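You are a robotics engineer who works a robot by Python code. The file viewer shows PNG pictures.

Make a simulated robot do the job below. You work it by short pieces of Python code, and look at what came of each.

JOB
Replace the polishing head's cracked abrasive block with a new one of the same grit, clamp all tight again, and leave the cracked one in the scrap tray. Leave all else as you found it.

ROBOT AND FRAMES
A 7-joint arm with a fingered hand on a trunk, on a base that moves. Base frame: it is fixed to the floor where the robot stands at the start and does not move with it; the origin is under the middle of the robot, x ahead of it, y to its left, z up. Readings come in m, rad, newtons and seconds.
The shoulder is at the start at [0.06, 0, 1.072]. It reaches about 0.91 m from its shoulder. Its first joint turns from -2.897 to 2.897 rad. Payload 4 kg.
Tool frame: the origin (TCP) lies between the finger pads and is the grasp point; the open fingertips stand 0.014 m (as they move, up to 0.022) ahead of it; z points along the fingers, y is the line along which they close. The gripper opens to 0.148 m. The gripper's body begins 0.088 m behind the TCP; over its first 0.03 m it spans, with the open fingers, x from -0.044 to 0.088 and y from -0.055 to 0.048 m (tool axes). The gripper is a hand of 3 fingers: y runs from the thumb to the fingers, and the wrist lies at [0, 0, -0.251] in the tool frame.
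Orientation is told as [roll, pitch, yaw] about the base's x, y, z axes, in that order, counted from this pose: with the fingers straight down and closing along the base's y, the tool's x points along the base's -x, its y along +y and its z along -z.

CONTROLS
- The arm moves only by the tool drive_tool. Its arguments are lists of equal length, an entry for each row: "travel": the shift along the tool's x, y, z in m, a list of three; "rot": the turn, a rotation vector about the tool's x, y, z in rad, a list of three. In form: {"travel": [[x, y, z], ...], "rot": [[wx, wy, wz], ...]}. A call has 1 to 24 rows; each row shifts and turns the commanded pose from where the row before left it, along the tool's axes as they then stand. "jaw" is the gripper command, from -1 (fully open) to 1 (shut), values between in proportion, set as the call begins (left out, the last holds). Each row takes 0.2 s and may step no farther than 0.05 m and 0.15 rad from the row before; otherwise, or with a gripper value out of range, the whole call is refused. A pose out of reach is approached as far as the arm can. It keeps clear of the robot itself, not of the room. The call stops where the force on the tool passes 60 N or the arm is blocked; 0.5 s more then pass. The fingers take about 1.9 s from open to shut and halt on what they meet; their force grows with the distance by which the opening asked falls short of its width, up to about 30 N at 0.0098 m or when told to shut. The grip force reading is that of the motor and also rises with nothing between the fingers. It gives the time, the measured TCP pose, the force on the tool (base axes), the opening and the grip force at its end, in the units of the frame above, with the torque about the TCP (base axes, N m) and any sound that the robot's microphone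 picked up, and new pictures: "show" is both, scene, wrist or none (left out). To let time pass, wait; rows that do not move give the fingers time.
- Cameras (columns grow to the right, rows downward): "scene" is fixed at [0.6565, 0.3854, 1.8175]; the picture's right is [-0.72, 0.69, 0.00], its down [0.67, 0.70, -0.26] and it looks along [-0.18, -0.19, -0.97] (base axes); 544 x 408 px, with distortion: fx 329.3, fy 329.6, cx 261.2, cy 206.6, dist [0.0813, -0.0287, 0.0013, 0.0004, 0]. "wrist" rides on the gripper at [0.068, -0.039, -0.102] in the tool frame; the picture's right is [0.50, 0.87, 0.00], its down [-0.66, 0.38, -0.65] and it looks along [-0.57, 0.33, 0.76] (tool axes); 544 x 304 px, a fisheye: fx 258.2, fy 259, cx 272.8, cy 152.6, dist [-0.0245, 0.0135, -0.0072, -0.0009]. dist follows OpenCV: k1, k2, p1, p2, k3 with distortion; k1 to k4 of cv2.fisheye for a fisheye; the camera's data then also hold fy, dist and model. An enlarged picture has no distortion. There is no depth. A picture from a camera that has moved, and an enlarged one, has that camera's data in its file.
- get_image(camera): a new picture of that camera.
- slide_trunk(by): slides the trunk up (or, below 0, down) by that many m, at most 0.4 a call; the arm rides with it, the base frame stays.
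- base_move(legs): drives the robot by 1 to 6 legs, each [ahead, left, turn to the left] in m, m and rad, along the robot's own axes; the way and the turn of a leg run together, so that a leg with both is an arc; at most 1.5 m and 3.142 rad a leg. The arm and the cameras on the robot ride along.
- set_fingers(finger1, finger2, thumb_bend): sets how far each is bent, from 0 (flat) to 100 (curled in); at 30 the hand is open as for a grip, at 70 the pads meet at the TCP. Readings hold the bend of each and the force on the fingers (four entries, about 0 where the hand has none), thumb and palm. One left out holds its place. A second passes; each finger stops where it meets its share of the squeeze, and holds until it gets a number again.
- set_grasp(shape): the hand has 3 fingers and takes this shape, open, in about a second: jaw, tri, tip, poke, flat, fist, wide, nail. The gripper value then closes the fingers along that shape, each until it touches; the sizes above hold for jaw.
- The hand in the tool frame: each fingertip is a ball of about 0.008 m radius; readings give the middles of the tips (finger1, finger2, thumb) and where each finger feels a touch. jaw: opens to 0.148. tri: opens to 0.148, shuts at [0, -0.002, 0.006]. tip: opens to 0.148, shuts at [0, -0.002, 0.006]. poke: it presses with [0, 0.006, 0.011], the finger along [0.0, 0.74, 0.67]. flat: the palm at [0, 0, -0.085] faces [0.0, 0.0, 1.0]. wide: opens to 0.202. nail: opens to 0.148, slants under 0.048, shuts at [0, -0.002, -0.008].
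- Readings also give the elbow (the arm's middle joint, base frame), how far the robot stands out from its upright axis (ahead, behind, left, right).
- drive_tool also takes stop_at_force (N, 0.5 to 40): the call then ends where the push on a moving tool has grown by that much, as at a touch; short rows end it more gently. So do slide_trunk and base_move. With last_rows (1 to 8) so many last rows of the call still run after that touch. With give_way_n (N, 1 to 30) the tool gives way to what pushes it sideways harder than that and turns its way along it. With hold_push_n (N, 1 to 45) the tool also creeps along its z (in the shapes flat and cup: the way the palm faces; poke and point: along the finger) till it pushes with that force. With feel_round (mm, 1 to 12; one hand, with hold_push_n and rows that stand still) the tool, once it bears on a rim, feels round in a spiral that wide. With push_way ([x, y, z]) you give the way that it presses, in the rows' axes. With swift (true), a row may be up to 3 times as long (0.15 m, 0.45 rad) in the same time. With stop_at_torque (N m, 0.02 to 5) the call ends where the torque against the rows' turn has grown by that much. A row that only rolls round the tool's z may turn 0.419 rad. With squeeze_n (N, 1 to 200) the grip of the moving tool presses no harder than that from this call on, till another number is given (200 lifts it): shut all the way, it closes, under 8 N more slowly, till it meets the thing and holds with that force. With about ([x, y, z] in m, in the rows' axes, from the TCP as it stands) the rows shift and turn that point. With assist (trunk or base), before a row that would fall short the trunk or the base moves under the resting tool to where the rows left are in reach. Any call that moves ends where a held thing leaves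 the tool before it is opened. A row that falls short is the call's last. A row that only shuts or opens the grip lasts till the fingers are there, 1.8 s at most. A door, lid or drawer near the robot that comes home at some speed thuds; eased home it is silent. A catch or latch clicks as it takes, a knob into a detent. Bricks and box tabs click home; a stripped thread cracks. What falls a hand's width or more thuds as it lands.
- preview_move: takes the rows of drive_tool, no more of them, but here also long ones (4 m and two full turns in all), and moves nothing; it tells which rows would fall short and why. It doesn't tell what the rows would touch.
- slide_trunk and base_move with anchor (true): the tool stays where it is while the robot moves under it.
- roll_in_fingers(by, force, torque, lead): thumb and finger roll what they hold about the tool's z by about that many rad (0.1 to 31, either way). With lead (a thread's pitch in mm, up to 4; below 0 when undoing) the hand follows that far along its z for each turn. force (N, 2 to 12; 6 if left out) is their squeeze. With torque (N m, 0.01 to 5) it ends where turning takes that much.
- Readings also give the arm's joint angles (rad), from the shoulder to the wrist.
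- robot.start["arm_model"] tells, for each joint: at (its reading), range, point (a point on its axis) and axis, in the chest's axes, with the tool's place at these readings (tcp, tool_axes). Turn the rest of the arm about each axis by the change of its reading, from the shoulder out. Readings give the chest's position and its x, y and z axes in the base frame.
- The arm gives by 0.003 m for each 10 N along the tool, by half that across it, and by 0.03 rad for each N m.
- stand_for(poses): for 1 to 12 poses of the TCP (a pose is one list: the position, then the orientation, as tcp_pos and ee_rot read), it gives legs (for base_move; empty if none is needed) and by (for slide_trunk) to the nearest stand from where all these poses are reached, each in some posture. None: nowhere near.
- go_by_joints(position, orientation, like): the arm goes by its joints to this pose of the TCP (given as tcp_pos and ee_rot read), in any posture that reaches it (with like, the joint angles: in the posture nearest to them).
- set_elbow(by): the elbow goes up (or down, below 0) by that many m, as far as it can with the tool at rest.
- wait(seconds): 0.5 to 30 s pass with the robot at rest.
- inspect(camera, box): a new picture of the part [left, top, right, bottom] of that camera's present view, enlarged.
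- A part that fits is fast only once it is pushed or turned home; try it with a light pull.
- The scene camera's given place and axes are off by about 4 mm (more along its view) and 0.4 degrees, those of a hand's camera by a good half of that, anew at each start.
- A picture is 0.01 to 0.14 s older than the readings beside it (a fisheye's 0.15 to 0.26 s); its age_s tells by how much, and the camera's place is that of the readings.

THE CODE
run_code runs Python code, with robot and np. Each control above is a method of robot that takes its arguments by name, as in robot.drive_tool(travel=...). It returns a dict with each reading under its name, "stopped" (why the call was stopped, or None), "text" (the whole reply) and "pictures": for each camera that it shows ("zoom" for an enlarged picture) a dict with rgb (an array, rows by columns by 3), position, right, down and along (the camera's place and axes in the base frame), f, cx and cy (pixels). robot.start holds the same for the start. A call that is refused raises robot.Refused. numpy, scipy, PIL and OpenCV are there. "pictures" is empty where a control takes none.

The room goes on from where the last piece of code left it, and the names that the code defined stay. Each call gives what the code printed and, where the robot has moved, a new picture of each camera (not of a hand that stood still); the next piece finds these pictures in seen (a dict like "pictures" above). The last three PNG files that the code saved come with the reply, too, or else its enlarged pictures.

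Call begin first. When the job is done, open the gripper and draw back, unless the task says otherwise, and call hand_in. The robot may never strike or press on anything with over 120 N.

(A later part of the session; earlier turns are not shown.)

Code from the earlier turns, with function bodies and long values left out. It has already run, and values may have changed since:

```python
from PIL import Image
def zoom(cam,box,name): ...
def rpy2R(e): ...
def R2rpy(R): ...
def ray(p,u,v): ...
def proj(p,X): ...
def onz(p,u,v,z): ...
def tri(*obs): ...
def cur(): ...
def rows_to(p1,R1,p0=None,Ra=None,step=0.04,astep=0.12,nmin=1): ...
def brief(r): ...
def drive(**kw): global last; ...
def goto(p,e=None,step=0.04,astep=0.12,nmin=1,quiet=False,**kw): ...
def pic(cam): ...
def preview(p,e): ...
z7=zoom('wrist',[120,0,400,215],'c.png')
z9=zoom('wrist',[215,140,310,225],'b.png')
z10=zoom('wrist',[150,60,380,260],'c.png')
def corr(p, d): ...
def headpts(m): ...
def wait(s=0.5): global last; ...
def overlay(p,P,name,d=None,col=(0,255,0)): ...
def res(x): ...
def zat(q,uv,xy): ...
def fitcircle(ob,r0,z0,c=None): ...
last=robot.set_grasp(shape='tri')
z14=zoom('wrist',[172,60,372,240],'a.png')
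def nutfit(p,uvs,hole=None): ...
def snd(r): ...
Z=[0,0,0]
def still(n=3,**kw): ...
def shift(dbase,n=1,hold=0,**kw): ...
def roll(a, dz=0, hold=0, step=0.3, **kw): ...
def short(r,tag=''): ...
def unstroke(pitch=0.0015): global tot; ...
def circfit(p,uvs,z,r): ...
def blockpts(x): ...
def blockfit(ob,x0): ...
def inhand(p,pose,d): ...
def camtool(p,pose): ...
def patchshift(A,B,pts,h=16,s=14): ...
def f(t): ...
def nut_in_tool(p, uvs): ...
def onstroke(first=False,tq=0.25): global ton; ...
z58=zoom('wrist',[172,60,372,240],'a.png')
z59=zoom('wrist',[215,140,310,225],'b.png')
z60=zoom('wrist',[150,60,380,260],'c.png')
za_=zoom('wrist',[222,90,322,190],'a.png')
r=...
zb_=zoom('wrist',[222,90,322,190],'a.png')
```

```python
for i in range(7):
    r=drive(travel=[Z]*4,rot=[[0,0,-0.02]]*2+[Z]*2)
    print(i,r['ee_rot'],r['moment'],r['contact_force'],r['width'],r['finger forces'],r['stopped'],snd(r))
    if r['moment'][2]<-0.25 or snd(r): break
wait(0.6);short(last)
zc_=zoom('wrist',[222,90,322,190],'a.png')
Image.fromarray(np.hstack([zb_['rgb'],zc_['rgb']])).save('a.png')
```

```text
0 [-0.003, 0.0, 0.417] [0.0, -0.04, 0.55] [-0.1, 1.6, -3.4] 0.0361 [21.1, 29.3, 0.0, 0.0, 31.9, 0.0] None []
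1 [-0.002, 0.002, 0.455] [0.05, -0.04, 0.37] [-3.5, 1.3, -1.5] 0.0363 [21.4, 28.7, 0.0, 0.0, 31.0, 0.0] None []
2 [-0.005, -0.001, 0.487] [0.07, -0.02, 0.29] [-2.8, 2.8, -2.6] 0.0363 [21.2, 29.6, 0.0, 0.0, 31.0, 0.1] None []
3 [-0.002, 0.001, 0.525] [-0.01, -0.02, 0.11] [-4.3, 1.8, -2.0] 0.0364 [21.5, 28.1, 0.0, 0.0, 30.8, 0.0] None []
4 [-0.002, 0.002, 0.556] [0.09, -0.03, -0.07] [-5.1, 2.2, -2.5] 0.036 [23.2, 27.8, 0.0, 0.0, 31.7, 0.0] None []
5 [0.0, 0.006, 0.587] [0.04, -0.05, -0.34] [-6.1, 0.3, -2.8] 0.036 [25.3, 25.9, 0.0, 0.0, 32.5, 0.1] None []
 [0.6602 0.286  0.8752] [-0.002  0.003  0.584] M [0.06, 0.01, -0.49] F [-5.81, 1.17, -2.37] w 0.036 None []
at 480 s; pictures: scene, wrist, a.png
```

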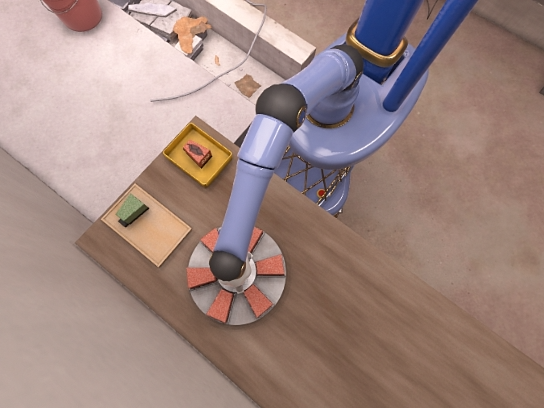

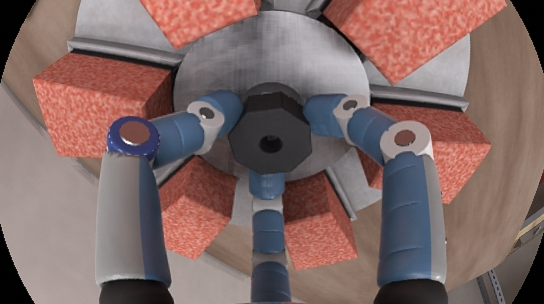

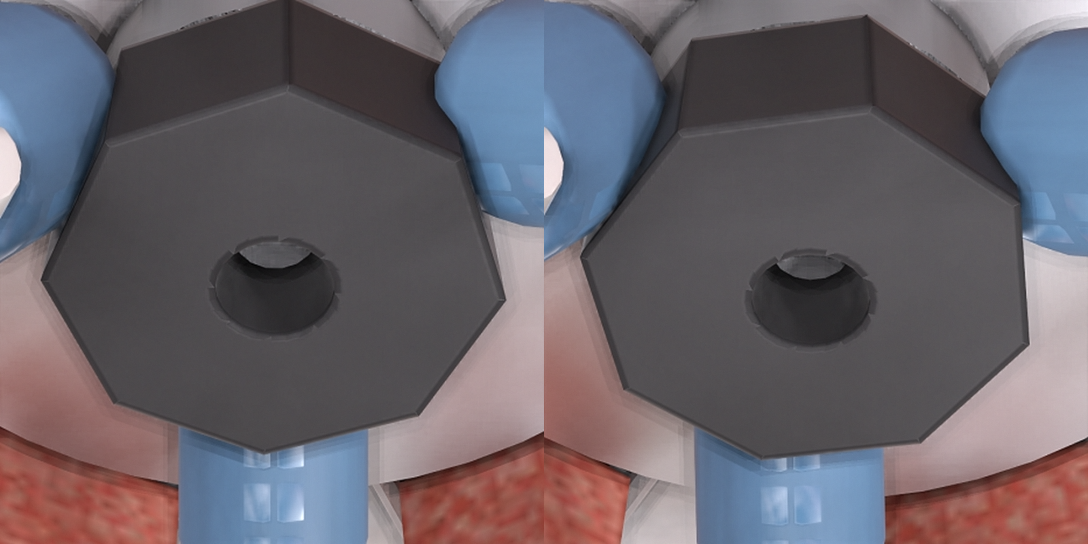

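```python
for i in range(8):
    r=drive(travel=[Z]*4,rot=[[0,0,0.02]]*2+[Z]*2)
    print(i,r['ee_rot'],r['moment'],r['contact_force'],r['stopped'],snd(r))
    if r['moment'][2]>0.7 or snd(r): break
r=drive(travel=[Z]*4,rot=[[0,0,-0.035]]*2+[Z]*2);short(r)
r=still(6,jaw=0.28);short(r)
r=shift([0,0,0.04],5,0,stop_at_force=6);short(r)
shift([0,0,0.07],3,0)
goto([0.60,0.27,1.0],[0,0,0.13],jaw=-1)
wait(0.7)
z62=zoom('wrist',[120,0,400,215],'a.png')
Image.fromarray(np.hstack([z7['rgb'],z62['rgb']])).save('a.png')
goto([0.40,0.02,1.02],[0,0,0.13],jaw=-1)
wait(1.0)
z63=zoom('scene',[176,215,296,335],'b.png')
z64=zoom('scene',[90,110,250,275],'c.png')
```

```text
0 [-0.005, 0.001, 0.549] [0.05, 0.01, -0.38] [-5.4, 1.4, -2.8] None []
1 [-0.003, 0.003, 0.51] [0.04, -0.01, -0.37] [-2.9, 3.2, -1.7] None []
2 [-0.008, 0.002, 0.471] [0.03, -0.02, -0.35] [-0.6, 1.9, -3.3] None []
3 [-0.006, 0.002, 0.434] [-0.01, 0.02, -0.14] [1.8, 2.4, -2.4] None []
4 [-0.003, 0.0, 0.4] [0.04, 0.03, 0.0] [2.9, 3.9, -2.7] None []
5 [-0.002, 0.001, 0.367] [0.04, 0.01, 0.16] [3.6, 4.2, -2.2] None []
6 [-0.001, 0.002, 0.33] [-0.02, 0.03, 0.4] [3.6, 5.1, -0.6] None []
7 [-0.002, -0.005, 0.297] [0.04, 0.03, 0.59] [5.6, 5.1, 0.6] None []
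 [0.6631 0.2793 0.8738] [0.    0.001 0.343] M [0.17, 0.04, -0.23] F [4.5, -9.13, -0.02] w 0.0317 None []
 [0.6623 0.2805 0.8734] [-0.006 -0.002  0.351] M [0.02, 0.03, -0.01] F [0.37, -0.3, -0.24] w 0.0533 None []
 [0.6612 0.2862 0.9147] [-0.006 -0.002  0.351] M [0.04, -0.01, 0.04] F [-0.5, 0.4, -0.3] w 0.0533 None []
t 496.2 pos [0.6014 0.2696 0.9992] rot [-0.003  0.     0.129] F [0.1, -0.2, -0.1] M [-0.01, 0.02, -0.01] w 0.1096 ff 0.1 stop: None
   > joints allow a turn about the tool's z of: [5.061, -2.269]
t 499.8 pos [0.4    0.0213 1.0202] rot [0.009 0.001 0.132] F [0.2, 1.0, 1.1] M [0.01, 0.0, 0.0] w 0.1464 ff 0.1 stop: None
   > joints allow a turn about the tool's z of: [5.061, -0.873]
at 501 s; pictures: scene, wrist, a.png, b.png, c.png
```

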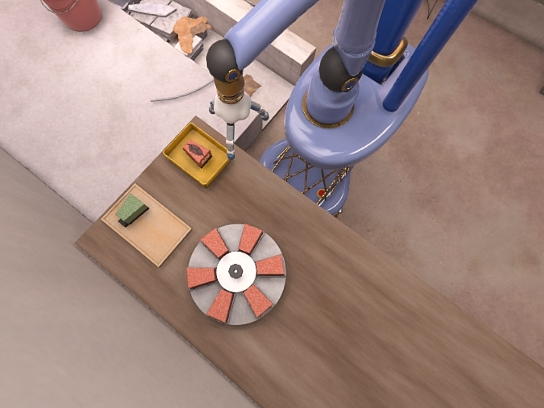

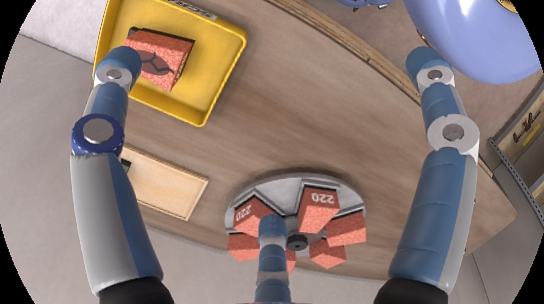

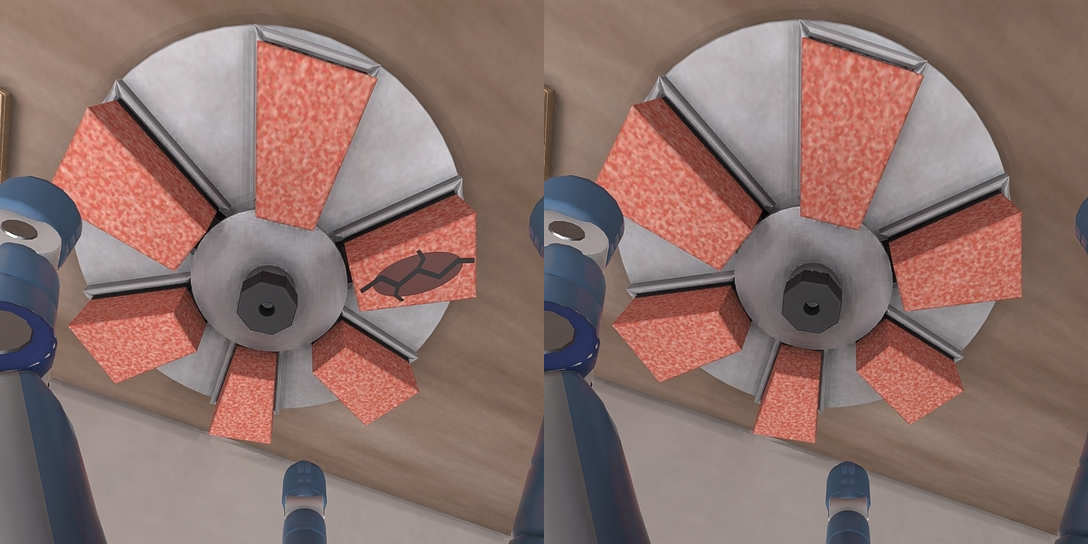

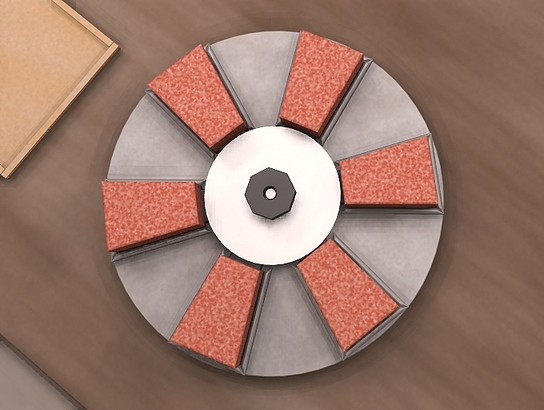

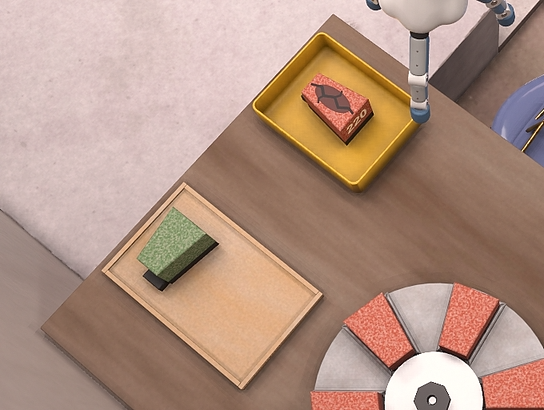

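Request:
hand_in()

```text
Handed in.
```

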